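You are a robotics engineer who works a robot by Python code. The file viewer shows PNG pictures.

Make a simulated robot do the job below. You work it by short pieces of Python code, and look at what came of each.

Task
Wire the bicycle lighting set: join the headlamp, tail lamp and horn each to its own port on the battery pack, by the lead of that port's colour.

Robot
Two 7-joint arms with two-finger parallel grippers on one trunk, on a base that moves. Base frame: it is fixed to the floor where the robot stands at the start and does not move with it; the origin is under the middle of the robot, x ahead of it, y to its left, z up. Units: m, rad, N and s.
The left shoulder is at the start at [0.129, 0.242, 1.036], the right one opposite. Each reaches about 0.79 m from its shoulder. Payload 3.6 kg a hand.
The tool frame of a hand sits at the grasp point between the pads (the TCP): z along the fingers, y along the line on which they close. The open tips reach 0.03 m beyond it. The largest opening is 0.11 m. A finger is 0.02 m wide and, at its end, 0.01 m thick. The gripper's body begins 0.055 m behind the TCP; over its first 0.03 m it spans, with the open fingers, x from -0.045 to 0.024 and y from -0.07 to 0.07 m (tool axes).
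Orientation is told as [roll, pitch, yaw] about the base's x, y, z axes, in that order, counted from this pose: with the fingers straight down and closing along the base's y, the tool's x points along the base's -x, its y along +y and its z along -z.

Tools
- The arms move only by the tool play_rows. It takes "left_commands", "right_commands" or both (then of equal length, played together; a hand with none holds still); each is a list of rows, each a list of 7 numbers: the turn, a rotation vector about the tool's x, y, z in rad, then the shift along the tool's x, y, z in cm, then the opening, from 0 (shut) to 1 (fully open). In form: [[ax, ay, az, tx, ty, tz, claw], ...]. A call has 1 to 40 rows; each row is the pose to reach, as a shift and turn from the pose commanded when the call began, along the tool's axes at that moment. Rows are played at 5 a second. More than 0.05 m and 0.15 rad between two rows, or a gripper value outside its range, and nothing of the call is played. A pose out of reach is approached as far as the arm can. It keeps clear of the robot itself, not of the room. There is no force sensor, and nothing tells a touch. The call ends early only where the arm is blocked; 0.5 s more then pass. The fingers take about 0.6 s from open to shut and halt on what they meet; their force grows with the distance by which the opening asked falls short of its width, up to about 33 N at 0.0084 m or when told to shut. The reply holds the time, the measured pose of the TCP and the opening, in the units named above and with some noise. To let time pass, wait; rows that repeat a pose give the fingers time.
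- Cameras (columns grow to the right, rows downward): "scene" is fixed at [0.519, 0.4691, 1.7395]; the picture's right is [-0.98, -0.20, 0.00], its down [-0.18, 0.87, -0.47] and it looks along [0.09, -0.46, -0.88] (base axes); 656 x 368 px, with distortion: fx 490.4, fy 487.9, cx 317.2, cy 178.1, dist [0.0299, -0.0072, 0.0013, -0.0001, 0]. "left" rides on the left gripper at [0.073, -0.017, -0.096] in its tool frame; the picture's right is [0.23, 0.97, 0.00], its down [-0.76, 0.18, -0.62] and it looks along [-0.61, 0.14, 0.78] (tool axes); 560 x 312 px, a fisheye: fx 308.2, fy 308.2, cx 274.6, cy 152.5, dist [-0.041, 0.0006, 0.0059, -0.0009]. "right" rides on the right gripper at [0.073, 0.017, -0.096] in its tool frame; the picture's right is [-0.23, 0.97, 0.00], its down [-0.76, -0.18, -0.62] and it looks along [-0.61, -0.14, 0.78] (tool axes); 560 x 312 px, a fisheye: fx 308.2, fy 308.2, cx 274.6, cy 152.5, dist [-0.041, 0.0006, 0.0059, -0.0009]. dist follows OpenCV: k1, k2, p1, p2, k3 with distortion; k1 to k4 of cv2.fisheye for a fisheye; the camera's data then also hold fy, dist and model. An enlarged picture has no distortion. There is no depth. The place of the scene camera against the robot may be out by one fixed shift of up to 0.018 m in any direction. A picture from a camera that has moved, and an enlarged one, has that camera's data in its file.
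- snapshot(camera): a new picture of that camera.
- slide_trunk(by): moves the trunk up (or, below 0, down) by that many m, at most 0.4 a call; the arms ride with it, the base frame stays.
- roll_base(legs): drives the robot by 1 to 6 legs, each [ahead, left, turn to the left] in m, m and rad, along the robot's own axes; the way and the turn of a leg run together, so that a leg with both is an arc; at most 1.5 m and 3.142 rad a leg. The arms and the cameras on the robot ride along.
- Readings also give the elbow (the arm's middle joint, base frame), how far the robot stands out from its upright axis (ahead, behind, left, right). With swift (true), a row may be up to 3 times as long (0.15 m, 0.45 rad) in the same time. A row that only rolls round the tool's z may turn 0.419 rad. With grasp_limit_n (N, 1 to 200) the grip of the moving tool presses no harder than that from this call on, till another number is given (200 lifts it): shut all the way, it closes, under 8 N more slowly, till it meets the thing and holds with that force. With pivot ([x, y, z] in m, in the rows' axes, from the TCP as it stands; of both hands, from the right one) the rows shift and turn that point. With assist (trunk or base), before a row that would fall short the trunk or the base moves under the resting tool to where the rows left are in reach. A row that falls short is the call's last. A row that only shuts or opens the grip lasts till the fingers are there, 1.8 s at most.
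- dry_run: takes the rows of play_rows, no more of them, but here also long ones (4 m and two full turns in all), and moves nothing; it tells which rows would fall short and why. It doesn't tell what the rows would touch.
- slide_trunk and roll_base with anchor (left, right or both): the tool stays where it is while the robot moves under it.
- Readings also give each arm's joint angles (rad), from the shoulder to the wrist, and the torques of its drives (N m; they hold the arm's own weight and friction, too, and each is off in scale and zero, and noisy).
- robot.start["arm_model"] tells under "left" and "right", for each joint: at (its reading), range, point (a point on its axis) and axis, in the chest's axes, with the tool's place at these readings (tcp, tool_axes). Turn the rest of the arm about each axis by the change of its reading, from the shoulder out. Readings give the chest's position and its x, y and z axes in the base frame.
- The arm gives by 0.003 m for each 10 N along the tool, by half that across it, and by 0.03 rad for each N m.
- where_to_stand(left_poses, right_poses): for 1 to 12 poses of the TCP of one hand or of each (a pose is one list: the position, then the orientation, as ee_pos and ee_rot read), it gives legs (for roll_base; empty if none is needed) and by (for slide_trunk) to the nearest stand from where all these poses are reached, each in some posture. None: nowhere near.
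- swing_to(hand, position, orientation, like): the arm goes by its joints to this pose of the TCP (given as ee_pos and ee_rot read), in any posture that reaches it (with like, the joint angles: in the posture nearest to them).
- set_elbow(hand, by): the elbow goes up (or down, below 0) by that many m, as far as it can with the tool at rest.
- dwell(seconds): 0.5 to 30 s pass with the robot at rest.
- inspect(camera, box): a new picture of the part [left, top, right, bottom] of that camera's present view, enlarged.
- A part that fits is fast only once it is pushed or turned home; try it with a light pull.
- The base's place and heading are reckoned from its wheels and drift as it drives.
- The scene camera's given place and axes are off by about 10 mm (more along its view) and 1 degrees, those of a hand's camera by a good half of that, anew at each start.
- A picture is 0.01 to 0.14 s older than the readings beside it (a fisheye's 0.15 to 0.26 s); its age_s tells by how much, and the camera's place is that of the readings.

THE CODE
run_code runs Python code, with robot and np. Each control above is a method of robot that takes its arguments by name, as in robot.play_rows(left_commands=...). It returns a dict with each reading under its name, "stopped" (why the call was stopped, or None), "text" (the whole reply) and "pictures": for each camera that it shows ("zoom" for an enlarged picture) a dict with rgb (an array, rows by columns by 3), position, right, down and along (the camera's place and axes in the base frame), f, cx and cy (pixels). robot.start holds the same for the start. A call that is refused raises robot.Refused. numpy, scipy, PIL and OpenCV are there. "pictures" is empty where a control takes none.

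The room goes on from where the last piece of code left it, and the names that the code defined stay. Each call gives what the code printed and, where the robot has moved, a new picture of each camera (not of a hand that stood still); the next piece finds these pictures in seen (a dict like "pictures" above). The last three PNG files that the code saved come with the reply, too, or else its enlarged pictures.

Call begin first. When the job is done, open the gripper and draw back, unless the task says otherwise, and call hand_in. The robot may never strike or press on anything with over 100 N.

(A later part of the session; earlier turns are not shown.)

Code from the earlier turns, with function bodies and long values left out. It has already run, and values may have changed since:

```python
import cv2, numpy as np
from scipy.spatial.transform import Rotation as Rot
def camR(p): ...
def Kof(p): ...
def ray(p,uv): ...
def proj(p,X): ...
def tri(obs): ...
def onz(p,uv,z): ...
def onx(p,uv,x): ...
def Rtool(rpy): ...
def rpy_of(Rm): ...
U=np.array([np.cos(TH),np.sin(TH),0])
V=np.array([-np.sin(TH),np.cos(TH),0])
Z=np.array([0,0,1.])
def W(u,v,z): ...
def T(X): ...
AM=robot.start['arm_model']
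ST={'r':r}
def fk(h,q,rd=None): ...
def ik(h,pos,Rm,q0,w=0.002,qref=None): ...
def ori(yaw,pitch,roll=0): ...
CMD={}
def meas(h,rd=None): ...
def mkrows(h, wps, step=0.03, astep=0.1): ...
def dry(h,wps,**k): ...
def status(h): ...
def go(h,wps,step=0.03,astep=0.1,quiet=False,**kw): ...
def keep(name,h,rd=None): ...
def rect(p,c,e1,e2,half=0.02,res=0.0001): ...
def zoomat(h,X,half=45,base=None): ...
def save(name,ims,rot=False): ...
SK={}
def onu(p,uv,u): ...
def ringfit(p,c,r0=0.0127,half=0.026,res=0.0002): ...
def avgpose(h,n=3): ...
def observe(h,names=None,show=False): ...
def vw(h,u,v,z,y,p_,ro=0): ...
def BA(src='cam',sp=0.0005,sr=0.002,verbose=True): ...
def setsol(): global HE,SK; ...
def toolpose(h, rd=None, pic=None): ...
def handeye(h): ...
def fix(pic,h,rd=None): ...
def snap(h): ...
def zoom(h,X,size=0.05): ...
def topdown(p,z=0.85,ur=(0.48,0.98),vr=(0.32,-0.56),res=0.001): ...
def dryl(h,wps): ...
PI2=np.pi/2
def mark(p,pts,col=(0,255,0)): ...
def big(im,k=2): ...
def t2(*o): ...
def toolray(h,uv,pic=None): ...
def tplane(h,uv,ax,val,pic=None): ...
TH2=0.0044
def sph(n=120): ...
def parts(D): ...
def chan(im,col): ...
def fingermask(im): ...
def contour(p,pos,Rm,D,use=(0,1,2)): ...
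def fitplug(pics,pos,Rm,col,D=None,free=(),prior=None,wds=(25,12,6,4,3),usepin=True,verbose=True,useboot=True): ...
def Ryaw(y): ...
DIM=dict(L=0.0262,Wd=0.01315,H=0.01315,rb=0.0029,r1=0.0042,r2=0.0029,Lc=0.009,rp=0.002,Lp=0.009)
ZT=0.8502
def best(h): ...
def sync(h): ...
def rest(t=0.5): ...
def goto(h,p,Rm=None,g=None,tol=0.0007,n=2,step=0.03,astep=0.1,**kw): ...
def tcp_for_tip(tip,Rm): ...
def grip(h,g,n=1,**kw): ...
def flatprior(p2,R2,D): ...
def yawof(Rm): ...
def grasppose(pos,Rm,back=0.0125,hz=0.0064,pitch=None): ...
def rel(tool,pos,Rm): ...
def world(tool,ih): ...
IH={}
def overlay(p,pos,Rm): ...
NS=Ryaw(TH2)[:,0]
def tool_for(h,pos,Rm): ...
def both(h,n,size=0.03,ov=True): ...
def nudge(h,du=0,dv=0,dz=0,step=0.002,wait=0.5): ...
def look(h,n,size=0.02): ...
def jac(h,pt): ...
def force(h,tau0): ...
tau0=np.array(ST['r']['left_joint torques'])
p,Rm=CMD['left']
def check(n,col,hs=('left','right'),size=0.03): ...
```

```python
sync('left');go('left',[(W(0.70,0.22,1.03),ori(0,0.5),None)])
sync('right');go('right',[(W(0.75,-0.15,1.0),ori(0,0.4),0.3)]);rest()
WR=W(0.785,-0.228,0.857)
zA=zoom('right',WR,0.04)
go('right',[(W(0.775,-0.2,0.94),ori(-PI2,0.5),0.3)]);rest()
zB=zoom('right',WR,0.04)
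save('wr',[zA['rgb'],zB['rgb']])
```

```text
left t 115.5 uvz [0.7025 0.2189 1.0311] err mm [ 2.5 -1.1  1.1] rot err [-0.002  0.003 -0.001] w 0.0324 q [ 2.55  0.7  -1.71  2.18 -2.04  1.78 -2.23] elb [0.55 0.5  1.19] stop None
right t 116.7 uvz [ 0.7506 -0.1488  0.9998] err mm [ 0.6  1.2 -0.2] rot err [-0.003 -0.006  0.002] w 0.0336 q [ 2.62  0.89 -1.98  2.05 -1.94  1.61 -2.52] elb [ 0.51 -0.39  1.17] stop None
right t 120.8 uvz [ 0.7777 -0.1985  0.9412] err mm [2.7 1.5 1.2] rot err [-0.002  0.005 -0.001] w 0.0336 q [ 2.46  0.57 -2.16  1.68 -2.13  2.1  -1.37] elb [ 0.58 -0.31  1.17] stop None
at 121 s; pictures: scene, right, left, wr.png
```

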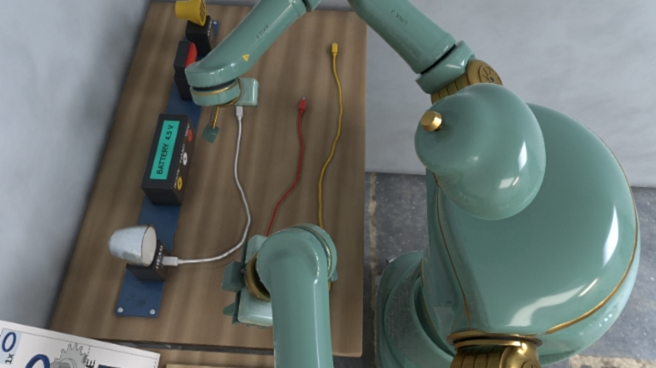

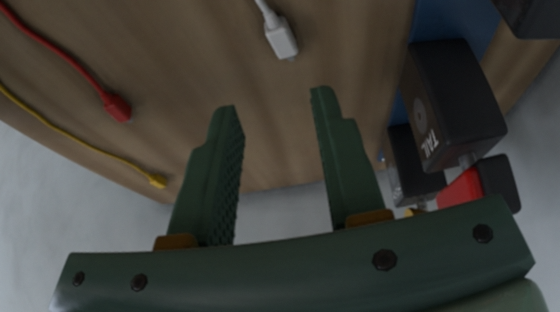

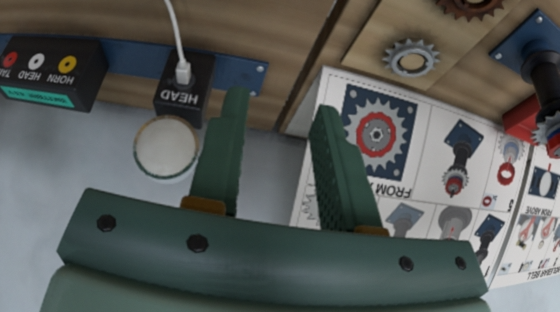

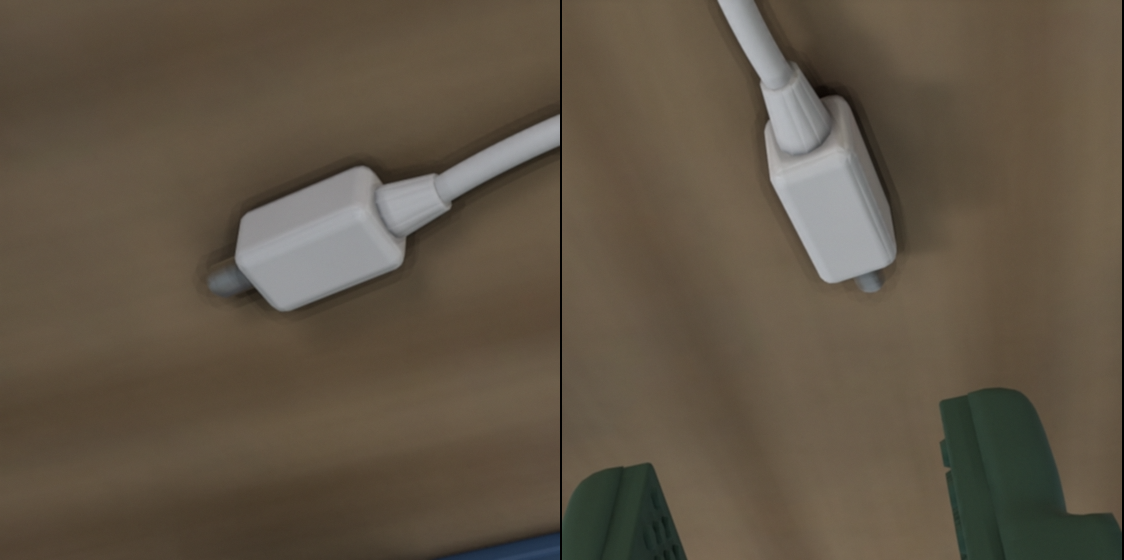

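```python
DIM['rp']=0.0023
def initplug(z,uv_front,uv_rear):
    a=onz(z,uv_front,ZT+0.013);b=onz(z,uv_rear,ZT+0.013);d=(a-b)/np.linalg.norm(a-b)
    y=np.arctan2(d@V,d@U);p=(a+b)/2+0.013*d;p[2]=ZT+0.0065;return p,Ryaw(y)
pos,Rm=initplug(zB,(855-562,272),(803-562,172))
pos,Rm,_,vis=fitplug([zA,zB],pos,Rm,'white',prior=flatprior,wds=(20,12,6,4,3),usepin=False)
def approach(h,pos,Rm,col,g=0.3):
    pg,Rg=grasppose(pos,Rm)
    goto(h,pg+0.02*Z,Rg,g,n=1,step=0.02)
    z=zoom(h,pos-0.013*Rm[:,0],0.035);p1,R1,_,v1=fitplug([z],pos,Rm,col,prior=flatprior,wds=(15,8,4,3),usepin=False)
    pos=(pos+p1)/2;Rm=Rot.from_matrix([Rm,R1]).mean().as_matrix();pg,Rg=grasppose(pos,Rm)
    goto(h,pg,Rg,step=0.008,n=1,tol=0.001)
    z=zoom(h,pos-0.013*Rm[:,0],0.035);p2,R2,_,v2=fitplug([z],pos,Rm,col,prior=flatprior,wds=(15,8,4,3),usepin=False)
    IH[h]=rel(z['tool'],p2,R2);print('in hand',IH[h][0],Rot.from_matrix(IH[h][1]).as_euler('ZYX'))
    save('appr',v1+v2);return p2,R2
save('wr',vis)
pos,Rm=approach('right',pos,Rm,'white')
```

```text
plug white uvz [ 0.7859 -0.2387  0.8561] yaw,pitch,roll [-1.434 -0.001 -0.   ] n [119, 120] med res 0.3 {}
right at [ 0.7821 -0.2114  0.9024] err [-0.1  0.7 -0.5] [0.006 0.002 0.   ] w 0.0336 q [ 2.39  0.64 -2.17  1.74 -2.19  1.97 -1.38] elb [ 0.58 -0.33  1.15]
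plug white uvz [ 0.7861 -0.2373  0.8568] yaw,pitch,roll [-1.433 -0.001 -0.001] n [123] med res 0.27 {}
right at [ 0.7821 -0.2108  0.8826] err [-0.2  0.6 -0.3] [-0.003  0.003  0.007] w 0.0336 q [ 2.35  0.63 -2.17  1.75 -2.21  1.94 -1.34] elb [ 0.59 -0.33  1.14]
plug white uvz [ 0.7861 -0.2377  0.8567] yaw,pitch,roll [-1.435 -0.001 -0.001] n [115] med res 0.3 {}
in hand [-0.0113  0.0001  0.0358] [-3.1317 -0.5022  3.1399]
at 126 s; pictures: scene, right, wr.png, appr.png
```

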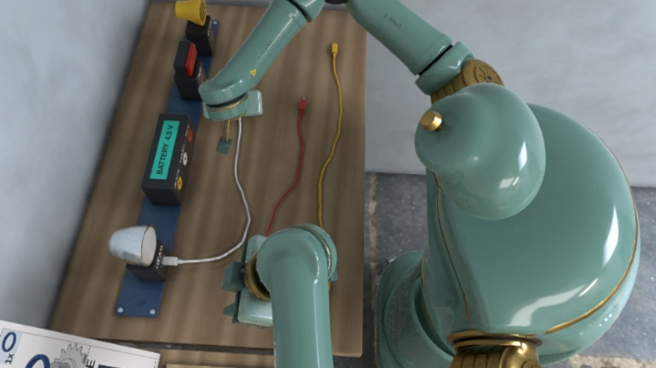

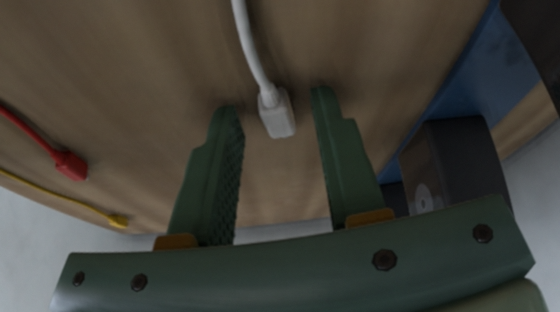

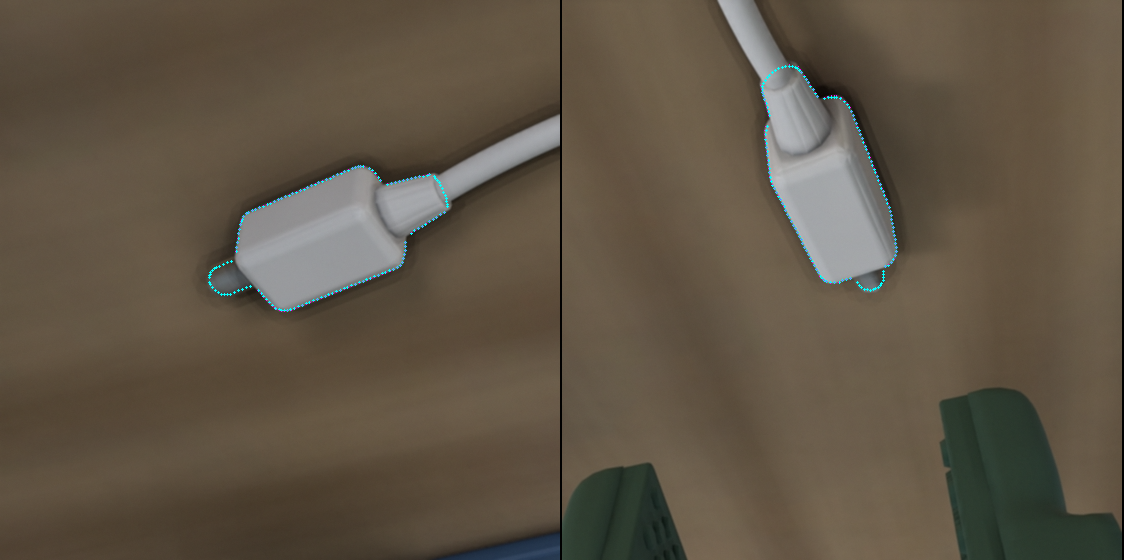

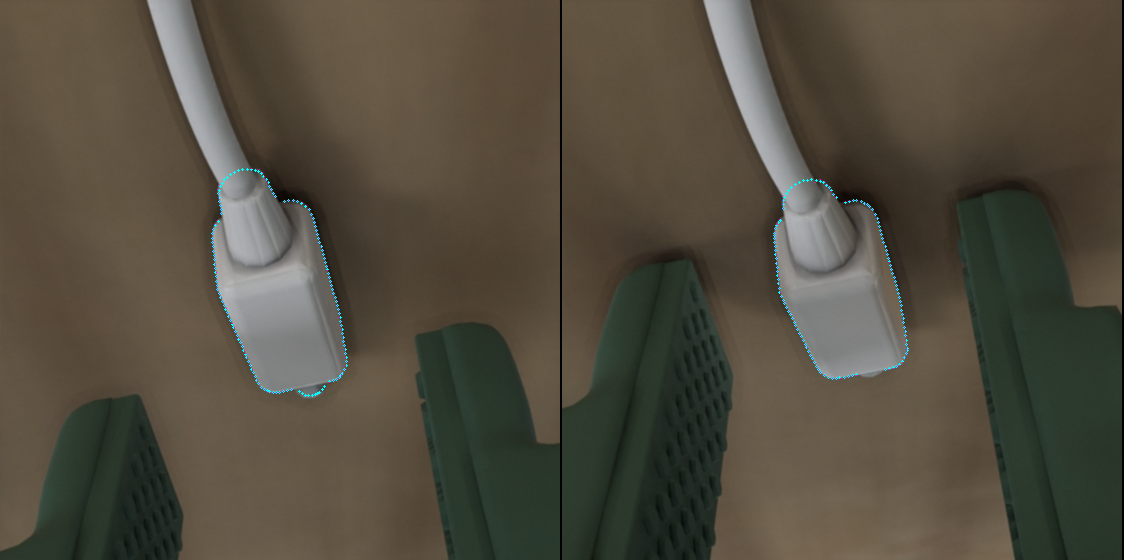

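```python
def take(h):
    grip(h,0.0,grasp_limit_n=10);grip(h,0.0,grasp_limit_n=200)
    t,Rm=IH[h];x=Rm[:,0]*np.array([1,0,1]);x/=np.linalg.norm(x);y=np.array([0,1.,0])
    IH[h]=(t*np.array([1,0,1]),np.array([x,y,np.cross(x,y)]).T)
    sync(h);go(h,[(CMD[h][0]+0.045*Z,None,None)],step=0.015,quiet=True);rest()
    pw,Rw=world(best(h),IH[h]);z=zoom(h,pw-0.013*Rw[:,0],0.03);pw,Rw=world(z['tool'],IH[h]);save('held',overlay(z,pw,Rw))
def carry(h,pts,step=0.02,astep=0.08):
    sync(h);go(h,[(*tool_for(h,W(u,v,z),Ryaw(y)),None) for u,v,z,y in pts],step=step,astep=astep);rest()
take('right')
carry('right',[(0.765,-0.19,0.905,-0.7),(0.775,-0.11,0.905,0),(0.81,-0.075,0.902,TH2)])
CUR='bhead'
goto('right',*tool_for('right',SK[CUR]-0.022*NS,Ryaw(TH2)),step=0.015,n=1)
sync('left')
dry('left',[(W(0.80,0.07,1.0),ori(-0.4,0.3),1.0)])
```

```text
right width 0.0121
right width 0.0117
right t 136.2 uvz [ 0.7826 -0.0774  0.9276] err mm [-0.3 -2.3 -0.3] rot err [ 0.006  0.002 -0.009] w 0.0117 q [ 2.42  0.67 -2.01  2.04 -2.14  1.4  -2.13] elb [ 0.57 -0.33  1.16] stop None
right at [ 0.8183 -0.0743  0.9269] err [0.8 0.6 1.2] [-0.003  0.     0.001] w 0.0117 q [ 2.38  0.61 -2.01  1.89 -2.11  1.36 -2.22] elb [ 0.58 -0.32  1.15]
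dry 7 every row is in reach
at 140 s; pictures: scene, right, held.png
```

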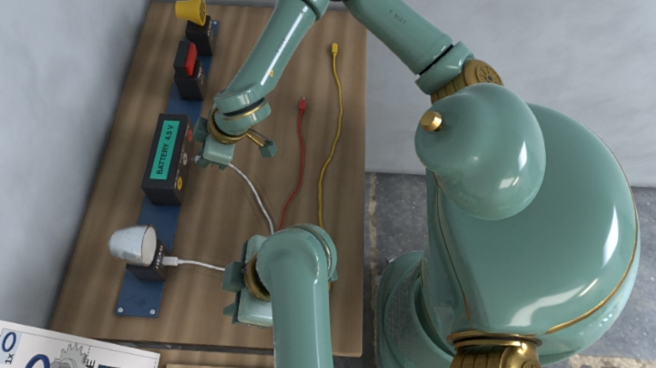

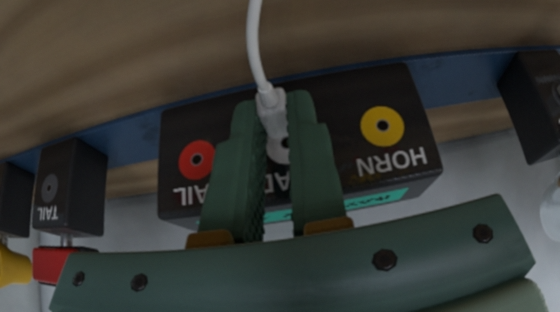

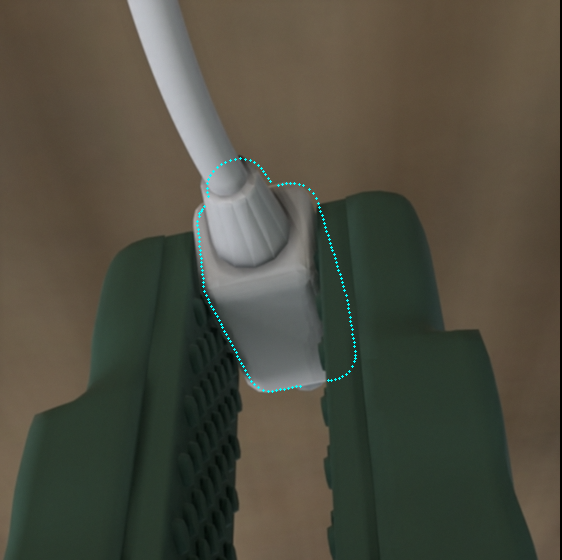

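```python
go('left',[(W(0.79,0.135,0.995),ori(-0.5,0.25),1.0)]);rest()
sync('right');p,Rm=tool_for('right',SK[CUR]-0.0135*NS,Ryaw(TH2))
go('right',[(p,Rm,None)],step=0.004);rest()
z1,z2=look('right',CUR)
```

```text
left t 141.4 uvz [0.7882 0.1335 0.9931] err mm [-1.8 -1.5 -1.9] rot err [-0.004 -0.    -0.008] w 0.1097 q [ 2.34  0.39 -1.73  1.6  -1.8   1.65 -2.95] elb [0.61 0.41 1.16] stop None
right t 142.8 uvz [ 0.8265 -0.0748  0.925 ] err mm [ 0.5  0.  -0.7] rot err [-0.003  0.     0.   ] w 0.0117 q [ 2.37  0.6  -2.01  1.86 -2.1   1.35 -2.24] elb [ 0.59 -0.32  1.15] stop None
model: plug front rel. socket mm [-13.7  -0.1   0.2] ypr [ 0.001  0.    -0.002]
at 143 s; pictures: scene, right, left, both.png
```

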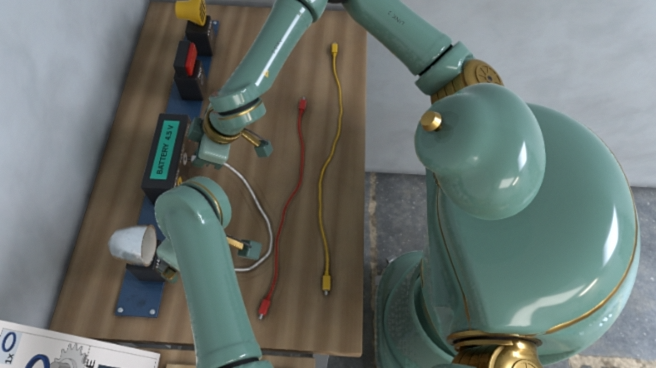

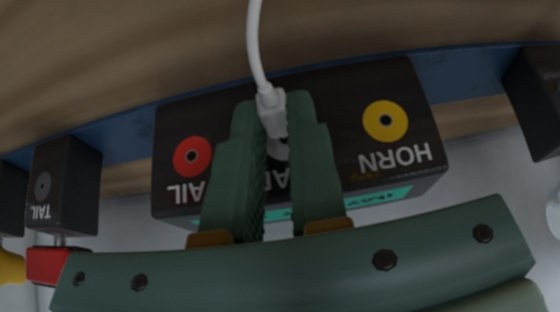

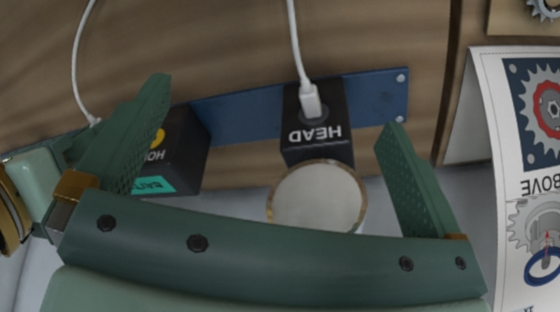

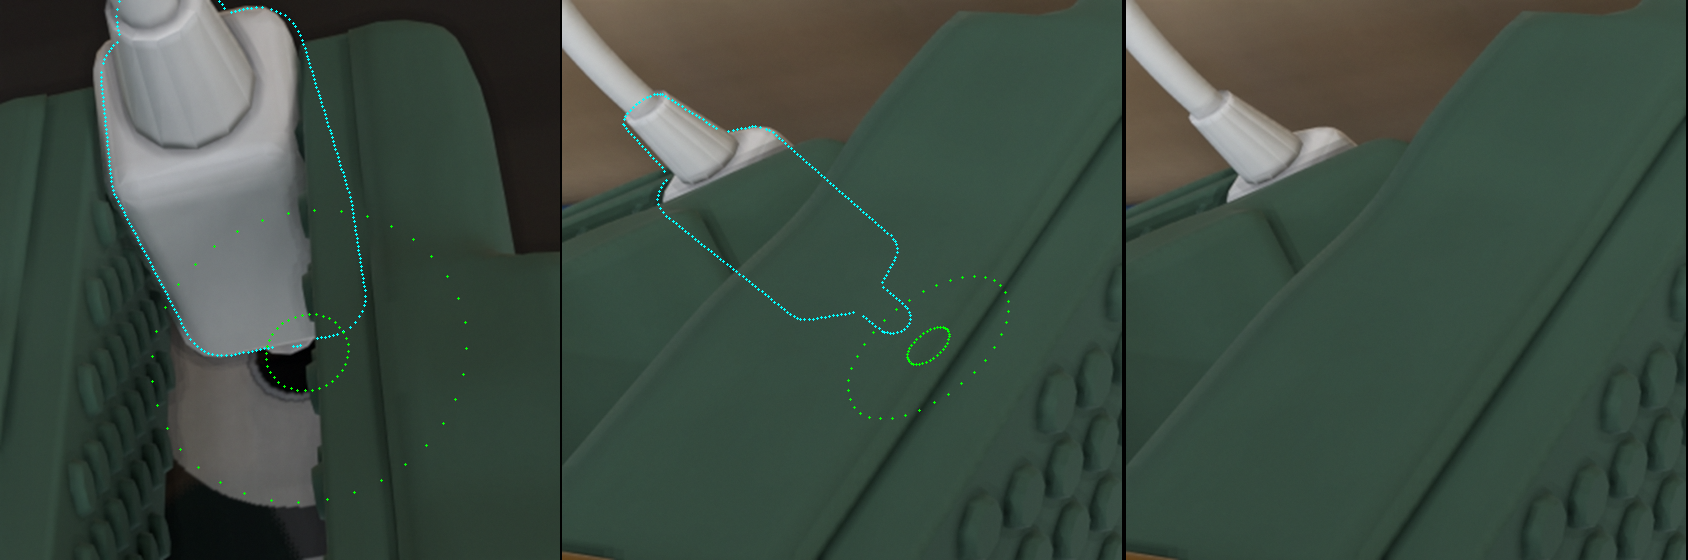

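```python
grip('left',0.3)
nudge('right',2.0,-0.3,0.2)
z1,z2=look('right',CUR)
```

```text
left width 0.0329
nudge 2.0 -0.3 0.2 -> plug front [-12.2   0.9  -0.8] tau [16.7, -0.74, 6.9, -2.12, -0.36, -0.34, 0.03] w 0.0117
model: plug front rel. socket mm [-12.2   0.9  -0.8] ypr [ 0.001  0.001 -0.002]
at 146 s; pictures: scene, left, both.png
```

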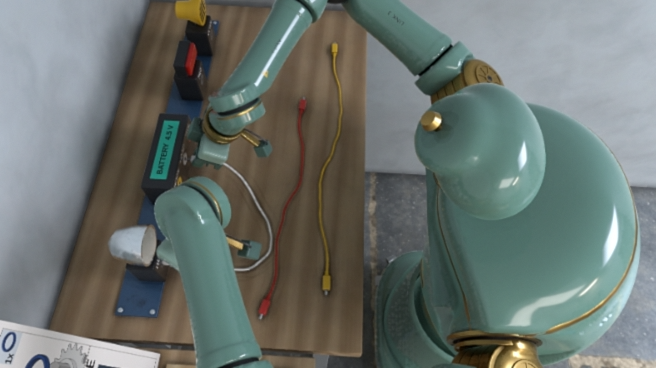

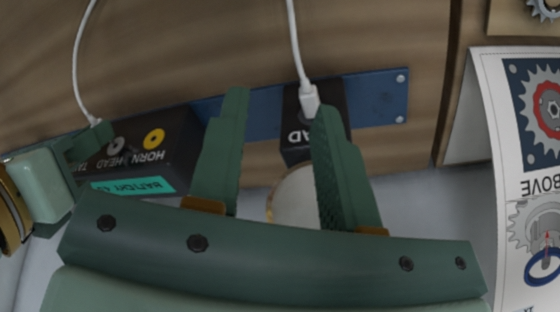

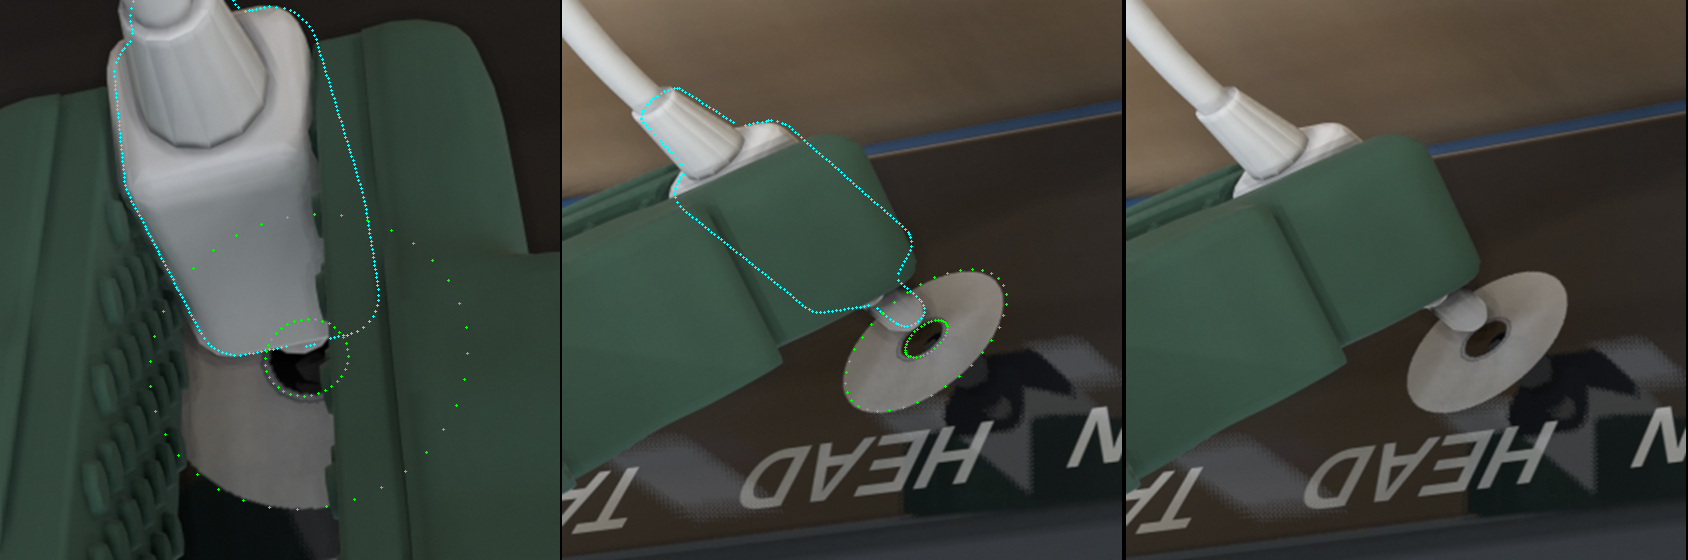

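```python
def depth(h): return (world(best(h),IH[h])[0]-SK[CUR])@NS*1e3
def push(h,dv=0,dz=0,fmax=21):
    global tau0,PUSHED,D0
    tau0=np.array(ST['r'][h+'_joint torques']);D0=depth(h);PUSHED=0
    for i in range(12):
        nudge(h,2.5 if i<3 else 2.0,dv if i==0 else 0,dz if i==0 else 0);PUSHED+=2.5 if i<3 else 2.0
        F=force(h,tau0);print('  F',F)
        if F[0]>fmax or (F[0]>17 and depth(h)>-1.2) or np.abs(F[1:]).max()>12: break
    print('pushed',PUSHED,'moved',depth(h)-D0)
push('right',-0.2,0.2)
z1,z2=look('right',CUR)
```

```text
nudge 2.5 -0.2 0.2 -> plug front [-9.8  0.4 -1. ] tau [16.91, -0.74, 6.84, -2.09, -0.37, -0.34, 0.02] w 0.0117
  F [-0.1 -0.1  0.2]
nudge 2.5 0 0 -> plug front [-8.6  0.3  0.1] tau [16.51, 0.41, 5.96, -2.94, -0.69, -0.26, 0.06] w 0.0117
  F [ 1.4 -2.5 -0.6]
nudge 2.5 0 0 -> plug front [-6.7  0.7  0.3] tau [17.07, -0.42, 6.65, -3.32, -0.98, -0.78, 0.04] w 0.0117
  F [ 3.4 -0.5 -0.1]
nudge 2.0 0 0 -> plug front [-6.1 -0.2  0.1] tau [17.15, -0.71, 6.86, -3.92, -1.31, -1.1, 0.01] w 0.0117
  F [ 5.4  0.3 -0.3]
nudge 2.0 0 0 -> plug front [-4.1  0.3  0.7] tau [17.57, -0.54, 7.05, -4.76, -1.83, -1.54, -0.01] w 0.0117
  F [10.3  1.2 -1.4]
nudge 2.0 0 0 -> plug front [-2.   0.   0.4] tau [17.49, -0.83, 7.05, -4.33, -1.56, -1.38, -0.01] w 0.0117
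  F [ 7.8  1.1 -0.6]
nudge 2.0 0 0 -> plug front [-0.6  0.   1. ] tau [17.64, -0.68, 7.03, -4.7, -1.78, -1.53, -0.01] w 0.0117
  F [7.1 0.3 0.4]
nudge 2.0 0 0 -> plug front [-0.6  0.1  0.6] tau [18.52, -0.42, 7.36, -5.97, -2.57, -2.17, -0.04] w 0.0117
  F [11.7  0.6  0.8]
nudge 2.0 0 0 -> plug front [-0.2 -0.   0.6] tau [19.06, 0.55, 7.26, -7.75, -3.43, -2.5, -0.04] w 0.0117
  F [20.4  0.6 -1.5]
pushed 19.5 moved 11.96463896337566
model: plug front rel. socket mm [-0.2 -0.   0.6] ypr [-0.     0.016 -0.002]
at 155 s; pictures: scene, right, both.png
```

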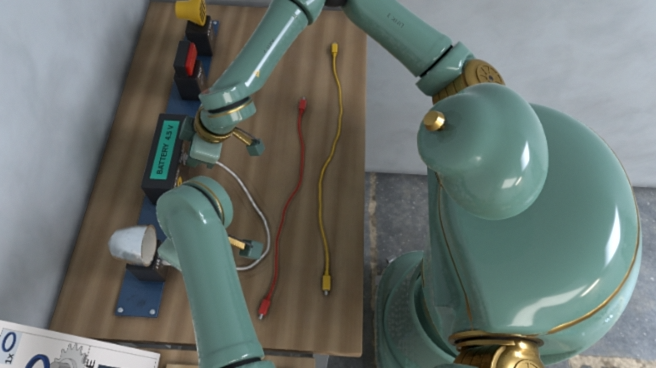

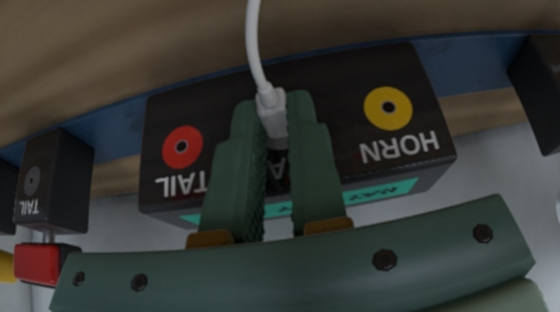

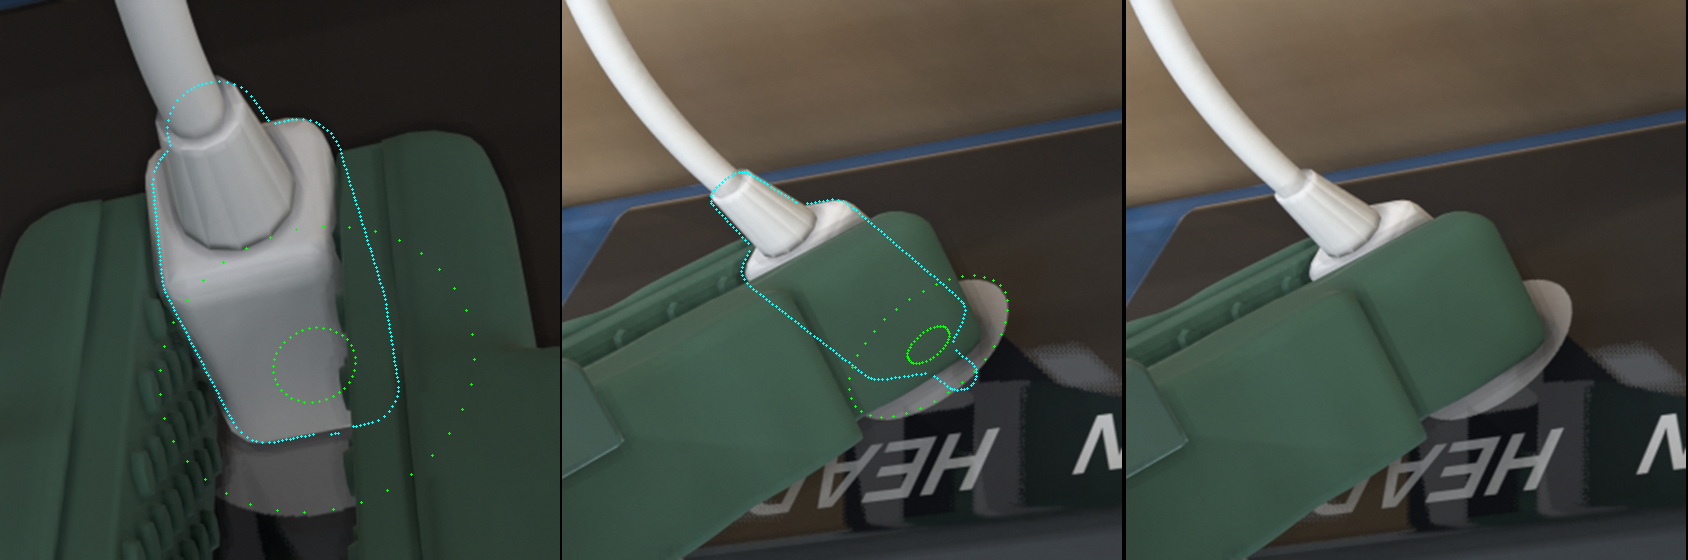

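```python
def release(h,wind=None):
    wind=wind or min(9,PUSHED+D0+0.3)
    nudge(h,-wind,step=0.003);F=force(h,tau0);print('  F',F)
    back=0
    for i in range(3):
        if F[0]<-3: break
        nudge(h,-1.2);back+=1.2;F=force(h,tau0);print('  F',F)
    d=depth(h)
    if d<-1.6: print('DID NOT HOLD',d);return False
    nudge(h,1.8);print('  F',force(h,tau0))
    grip(h,0.28)
    sync(h);p,Rm=CMD[h]
    go(h,[(p-0.03*Rm[:,2],None,None),(p-0.05*Rm[:,2]-0.02*U+0.02*Z,None,None)],step=0.012);rest();return True
if release('right'): check(CUR,'white',hs=('right','left'))
```

```text
nudge -7.6315597864699365 0 0 -> plug front [-0.6  0.3  0.8] tau [17.49, 0.81, 6.58, -3.85, -1.22, -0.54, 0.0] w 0.0117
  F [ 3.8 -2.7  0.7]
nudge -1.2 0 0 -> plug front [-0.4  0.3  0.5] tau [17.36, -0.1, 6.86, -2.05, -0.36, -0.23, 0.01] w 0.0117
  F [-0.9 -1.3  1.1]
nudge -1.2 0 0 -> plug front [-0.6  0.2  0.4] tau [16.76, 0.42, 6.08, -1.73, -0.07, 0.34, 0.04] w 0.0117
  F [-2.3 -2.8  0.2]
nudge -1.2 0 0 -> plug front [-0.6  0.4  0.5] tau [16.28, 0.41, 5.8, -0.84, 0.52, 0.91, 0.1] w 0.0117
  F [-5.1 -3.2 -0.2]
nudge 1.8 0 0 -> plug front [-0.4  0.1  0.3] tau [16.86, 0.57, 5.99, -1.77, -0.01, 0.45, 0.08] w 0.0117
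  F [-2.3 -3.1  0.3]
right width 0.031
right t 163.5 uvz [ 0.7934 -0.0753  0.9877] err mm [ 0.1 -0.5 -1.9] rot err [ 0.    -0.    -0.001] w 0.031 q [ 2.52  0.65 -1.96  1.94 -2.01  1.47 -2.3 ] elb [ 0.56 -0.33  1.18] stop None
bhead plug front rel socket [ 1.1 -0.4  0.3] [ 0.016 -0.016 -0.017]
at 164 s; pictures: scene, right, chk.png
```

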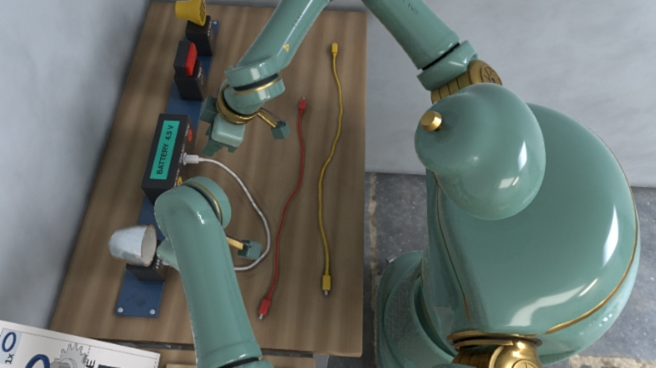

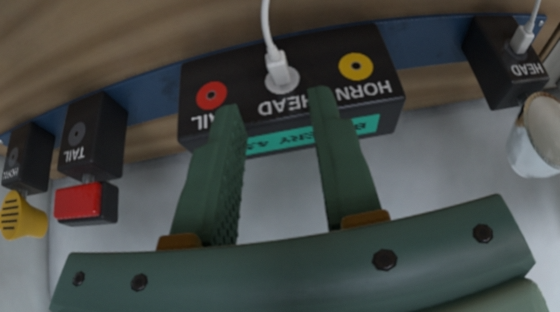

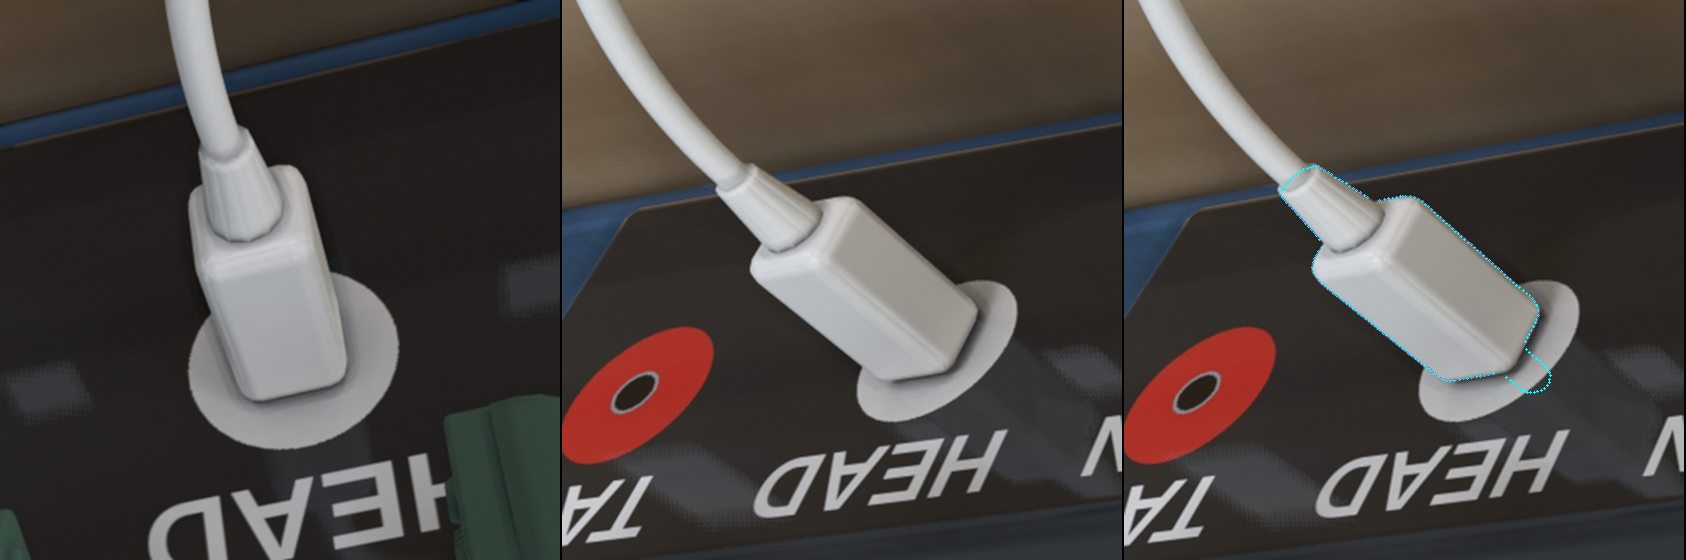

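```python
sync('right');go('right',[(W(0.70,-0.22,1.0),ori(0,0.5),None)])
sync('left');go('left',[(W(0.68,0.2,1.02),ori(0.3,0.4),None)]);rest()
rng=np.random.RandomState(0)
def multi(h,pos,Rm,n=14):
    rg=np.array(AM[h]['range']);out=[]
    for i in range(n):
        q0=np.array(ST['r'][h+'_joint angles'])+rng.randn(7)*(0.5 if i<n//2 else 1.5);q0=np.clip(q0,rg[:,0]+.1,rg[:,1]-.1)
        q,e=ik(h,pos,Rm,q0,w=0.0005)
        if e<0.002: out.append((min((q-rg[:,0]).min(),(rg[:,1]-q).min()),q))
    out.sort(key=lambda a:-a[0])
    for m,q in out[:5]: print('   margin %.2f'%m,q.round(2),'elb',T(fk(h,q)[2][3]).round(2))
for h,u,v,z,y in [('left',0.845,-0.13,0.926,0),('left',0.845,-0.02,0.926,0),('right',0.845,-0.407,0.926,0),('right',0.58,-0.405,0.883,-PI2),('left',0.57,0.135,0.883,PI2)]:
    print(h,u,v,y);multi(h,W(u,v,z),ori(y,0.5))
```

```text
right t 165.6 uvz [ 0.7004 -0.2165  1.0012] err mm [0.4 3.5 1.2] rot err [-0.001  0.004 -0.002] w 0.031 q [ 2.71  1.23 -1.99  2.28 -2.08  1.7  -2.63] elb [ 0.44 -0.45  1.12] stop None
left t 167.8 uvz [0.6788 0.1992 1.0212] err mm [-1.2 -0.8  1.2] rot err [ 0.005 -0.001  0.002] w 0.0329 q [ 2.56  0.56 -1.72  2.13 -1.97  1.91 -1.94] elb [0.56 0.46 1.21] stop None
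left 0.845 -0.13 0
left 0.845 -0.02 0
   margin 0.26 [ 2.01 -0.15 -1.55  1.13 -2.49  1.78 -2.41] elb [0.64 0.25 1.07]
   margin 0.25 [ 2.07 -0.15 -1.65  1.13 -2.36  1.7  -2.35] elb [0.64 0.25 1.09]
   margin 0.22 [ 2.25 -0.19 -1.92  1.13 -1.97  1.45 -2.22] elb [0.63 0.24 1.13]
   margin 0.22 [ 2.25 -0.19 -1.92  1.13 -1.97  1.45 -2.22] elb [0.63 0.24 1.13]
   margin 0.21 [ 2.27 -0.19 -1.95  1.13 -1.93  1.42 -2.21] elb [0.62 0.23 1.14]
right 0.845 -0.407 0
right 0.58 -0.405 -1.5707963267948966
   margin 0.15 [ 1.06  1.72 -0.75  2.36 -2.71  2.27 -1.74] elb [ 0.34 -0.47  1.07]
   margin 0.12 [ 1.17  1.7  -0.85  2.36 -2.74  2.31 -1.77] elb [ 0.34 -0.47  1.06]
   margin 0.00 [ 1.69  1.67 -1.33  2.36 -2.86  2.44 -1.89] elb [ 0.34 -0.48  1.04]
   margin 0.00 [ 1.69  1.67 -1.33  2.36 -2.86  2.44 -1.89] elb [ 0.34 -0.48  1.04]
   margin 0.00 [ 1.69  1.67 -1.33  2.36 -2.86  2.44 -1.89] elb [ 0.34 -0.48  1.04]
left 0.57 0.135 1.5707963267948966
   margin 0.45 [ 2.09  0.08 -1.69  2.06 -2.12  2.35 -0.48] elb [0.65 0.32 1.1 ]
   margin 0.45 [ 2.11  0.08 -1.7   2.06 -2.08  2.31 -0.47] elb [0.65 0.32 1.1 ]
   margin 0.45 [ 2.16  0.07 -1.74  2.06 -2.    2.22 -0.43] elb [0.64 0.32 1.12]
   margin 0.45 [ 2.16  0.07 -1.74  2.06 -2.    2.23 -0.43] elb [0.64 0.32 1.12]
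   margin 0.45 [ 2.2   0.07 -1.77  2.06 -1.95  2.17 -0.41] elb [0.64 0.31 1.13]
at 168 s; pictures: scene, right, left
```

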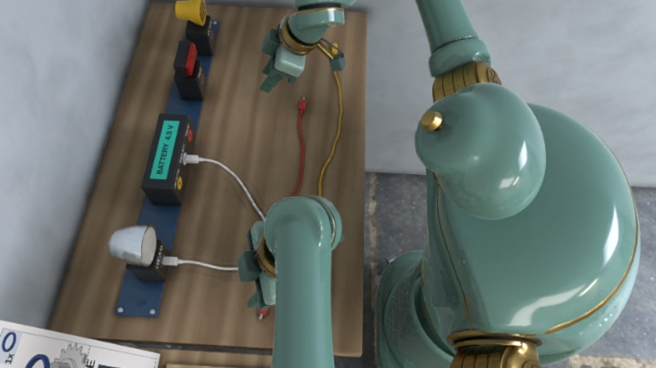

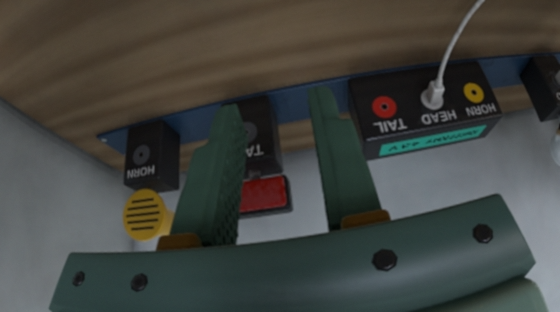

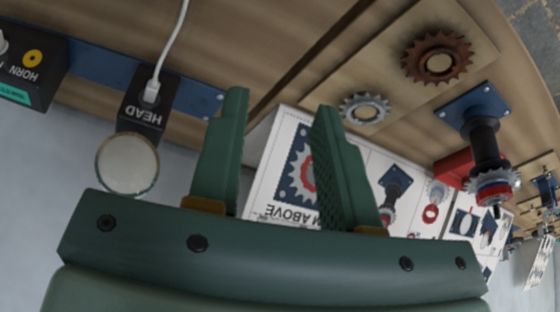

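```python
import copy
def virt(dth,du=0,dv=0):
    rd={k:v for k,v in ST['r'].items() if k!='pictures'};b=np.r_[rd['robot x, y, heading'][:2],0];Rz=Rot.from_euler('z',dth).as_matrix()
    rd['chest position']=Rz@(np.array(rd['chest position'])-b)+b+du*U+dv*V;rd['chest axes']=np.array(rd['chest axes'])@Rz.T;return rd
real=ST['r']
tg=[('left',0.845,-0.13,0.926,0),('left',0.845,-0.02,0.926,0),('left',0.685,0.175,0.883,PI2),('left',0.57,0.135,0.883,PI2),('right',0.845,-0.407,0.926,0),('right',0.58,-0.405,0.883,-PI2)]
try:
  for cfg in [(-0.35,0,0),(-0.55,0,0),(0,0,-0.1),(-0.3,0.0,-0.05)]:
    ST['r']=virt(*cfg);print(cfg)
    for h,u,v,z,y in tg:
        rg=np.array(AM[h]['range']);q,e=ik(h,W(u,v,z),ori(y,0.5),real[h+'_joint angles'],w=0.001,qref=[2.2,0.6,-1.8,1.7,-2.0,1.6,-1.8])
        print('  ',h,u,v,'e %.3f margin %.2f'%(e,min((q-rg[:,0]).min(),(rg[:,1]-q).min())),q.round(2),T(fk(h,q)[2][3]).round(2))
finally: ST['r']=real
```

```text
(-0.35, 0, 0)
   left 0.845 -0.13 e 0.000 margin 0.45 [ 2.23  0.05 -1.92  1.25 -2.11  1.61 -2.07] [0.69 0.15 1.13]
   left 0.845 -0.02 e 0.000 margin 0.61 [ 2.31  0.4  -1.95  1.68 -2.19  1.6  -1.99] [0.71 0.26 1.15]
   left 0.685 0.175 e 0.000 margin 0.30 [ 2.29  0.74 -1.99  2.21 -2.12  2.24 -0.64] [0.7  0.36 1.12]
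   left 0.57 0.135 e 0.000 margin 0.09 [ 2.16  0.5  -1.77  2.42 -1.91  2.17 -0.1 ] [0.72 0.28 1.11]
   right 0.845 -0.407 e 0.036 margin 0.00 [ 2.31  0.54 -2.21  1.27 -1.57  0.93 -3.  ] [ 0.45 -0.41  1.14]
   right 0.58 -0.405 e 0.000 margin 0.39 [ 2.41  0.9  -2.17  2.09 -2.39  1.97 -1.46] [ 0.35 -0.47  1.13]
(-0.55, 0, 0)
   left 0.845 -0.13 e 0.000 margin 0.42 [ 2.49  1.   -2.14  1.97 -2.37  1.84 -1.91] [0.78 0.16 1.13]
   left 0.845 -0.02 e 0.000 margin 0.23 [ 2.42  1.43 -1.94  2.24 -2.64  2.11 -2.22] [0.76 0.27 1.06]
   left 0.685 0.175 e 0.065 margin 0.00 [ 2.82  1.57 -2.57  2.51 -2.71  2.86 -0.97] [0.75 0.3  1.03]
   left 0.57 0.135 e 0.103 margin 0.00 [ 1.7   1.32 -1.36  2.51 -2.41  2.86 -0.62] [0.78 0.23 1.02]
   right 0.845 -0.407 e 0.115 margin 0.00 [ 2.12 -0.27 -2.02  0.79 -1.57  0.84 -3.  ] [ 0.37 -0.33  1.09]
   right 0.58 -0.405 e 0.000 margin 0.40 [ 2.21 -0.   -1.97  1.4  -2.17  1.77 -1.66] [ 0.31 -0.39  1.13]
(0, 0, -0.1)
   left 0.845 -0.13 e 0.000 margin 0.25 [ 2.46  1.39 -1.99  2.22 -2.61  2.09 -2.18] [0.77 0.16 1.07]
   left 0.845 -0.02 e 0.000 margin 0.15 [ 2.    1.81 -1.44  2.37 -2.62  2.08 -2.45] [0.7  0.26 1.03]
   left 0.685 0.175 e 0.027 margin 0.00 [ 1.59  2.35 -1.38  2.51 -2.53  2.35 -1.37] [0.56 0.33 1.1 ]
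   left 0.57 0.135 e 0.129 margin 0.00 [ 1.77  2.25 -1.4   2.51 -2.72  2.86 -1.64] [0.58 0.33 1.06]
   right 0.845 -0.407 e 0.084 margin 0.00 [ 2.13 -0.4  -1.95  0.75 -1.59  0.95 -3.  ] [ 0.39 -0.39  1.09]
   right 0.58 -0.405 e 0.000 margin 0.25 [ 2.25 -0.15 -1.91  1.5  -2.15  1.86 -1.47] [ 0.34 -0.45  1.14]
(-0.3, 0.0, -0.05)
   left 0.845 -0.13 e 0.000 margin 0.24 [ 1.78  2.16 -1.3   2.28 -2.49  1.88 -2.43] [0.66 0.14 1.06]
   left 0.845 -0.02 e 0.000 margin 0.05 [ 1.78  2.52 -1.35  2.25 -2.3   1.62 -2.65] [0.56 0.2  1.07]
   left 0.685 0.175 e 0.000 margin 0.00 [-0.08  2.56 -1.9   2.33 -1.95 -0.19 -0.1 ] [ 0.67 -0.11  1.27]
   left 0.57 0.135 e 0.051 margin 0.00 [-0.07  2.57 -2.13  2.51 -1.53 -0.34 -0.66] [ 0.66 -0.1   1.27]
   right 0.845 -0.407 e 0.202 margin 0.00 [ 1.97 -0.4  -1.6   1.06 -1.95  0.92 -3.  ] [ 0.24 -0.47  1.06]
   right 0.58 -0.405 e 0.071 margin 0.00 [ 1.95 -0.4  -1.57  1.35 -2.66  2.08 -1.78] [ 0.24 -0.47  1.05]
at 168 s; pictures: none, as the robot has not moved
```

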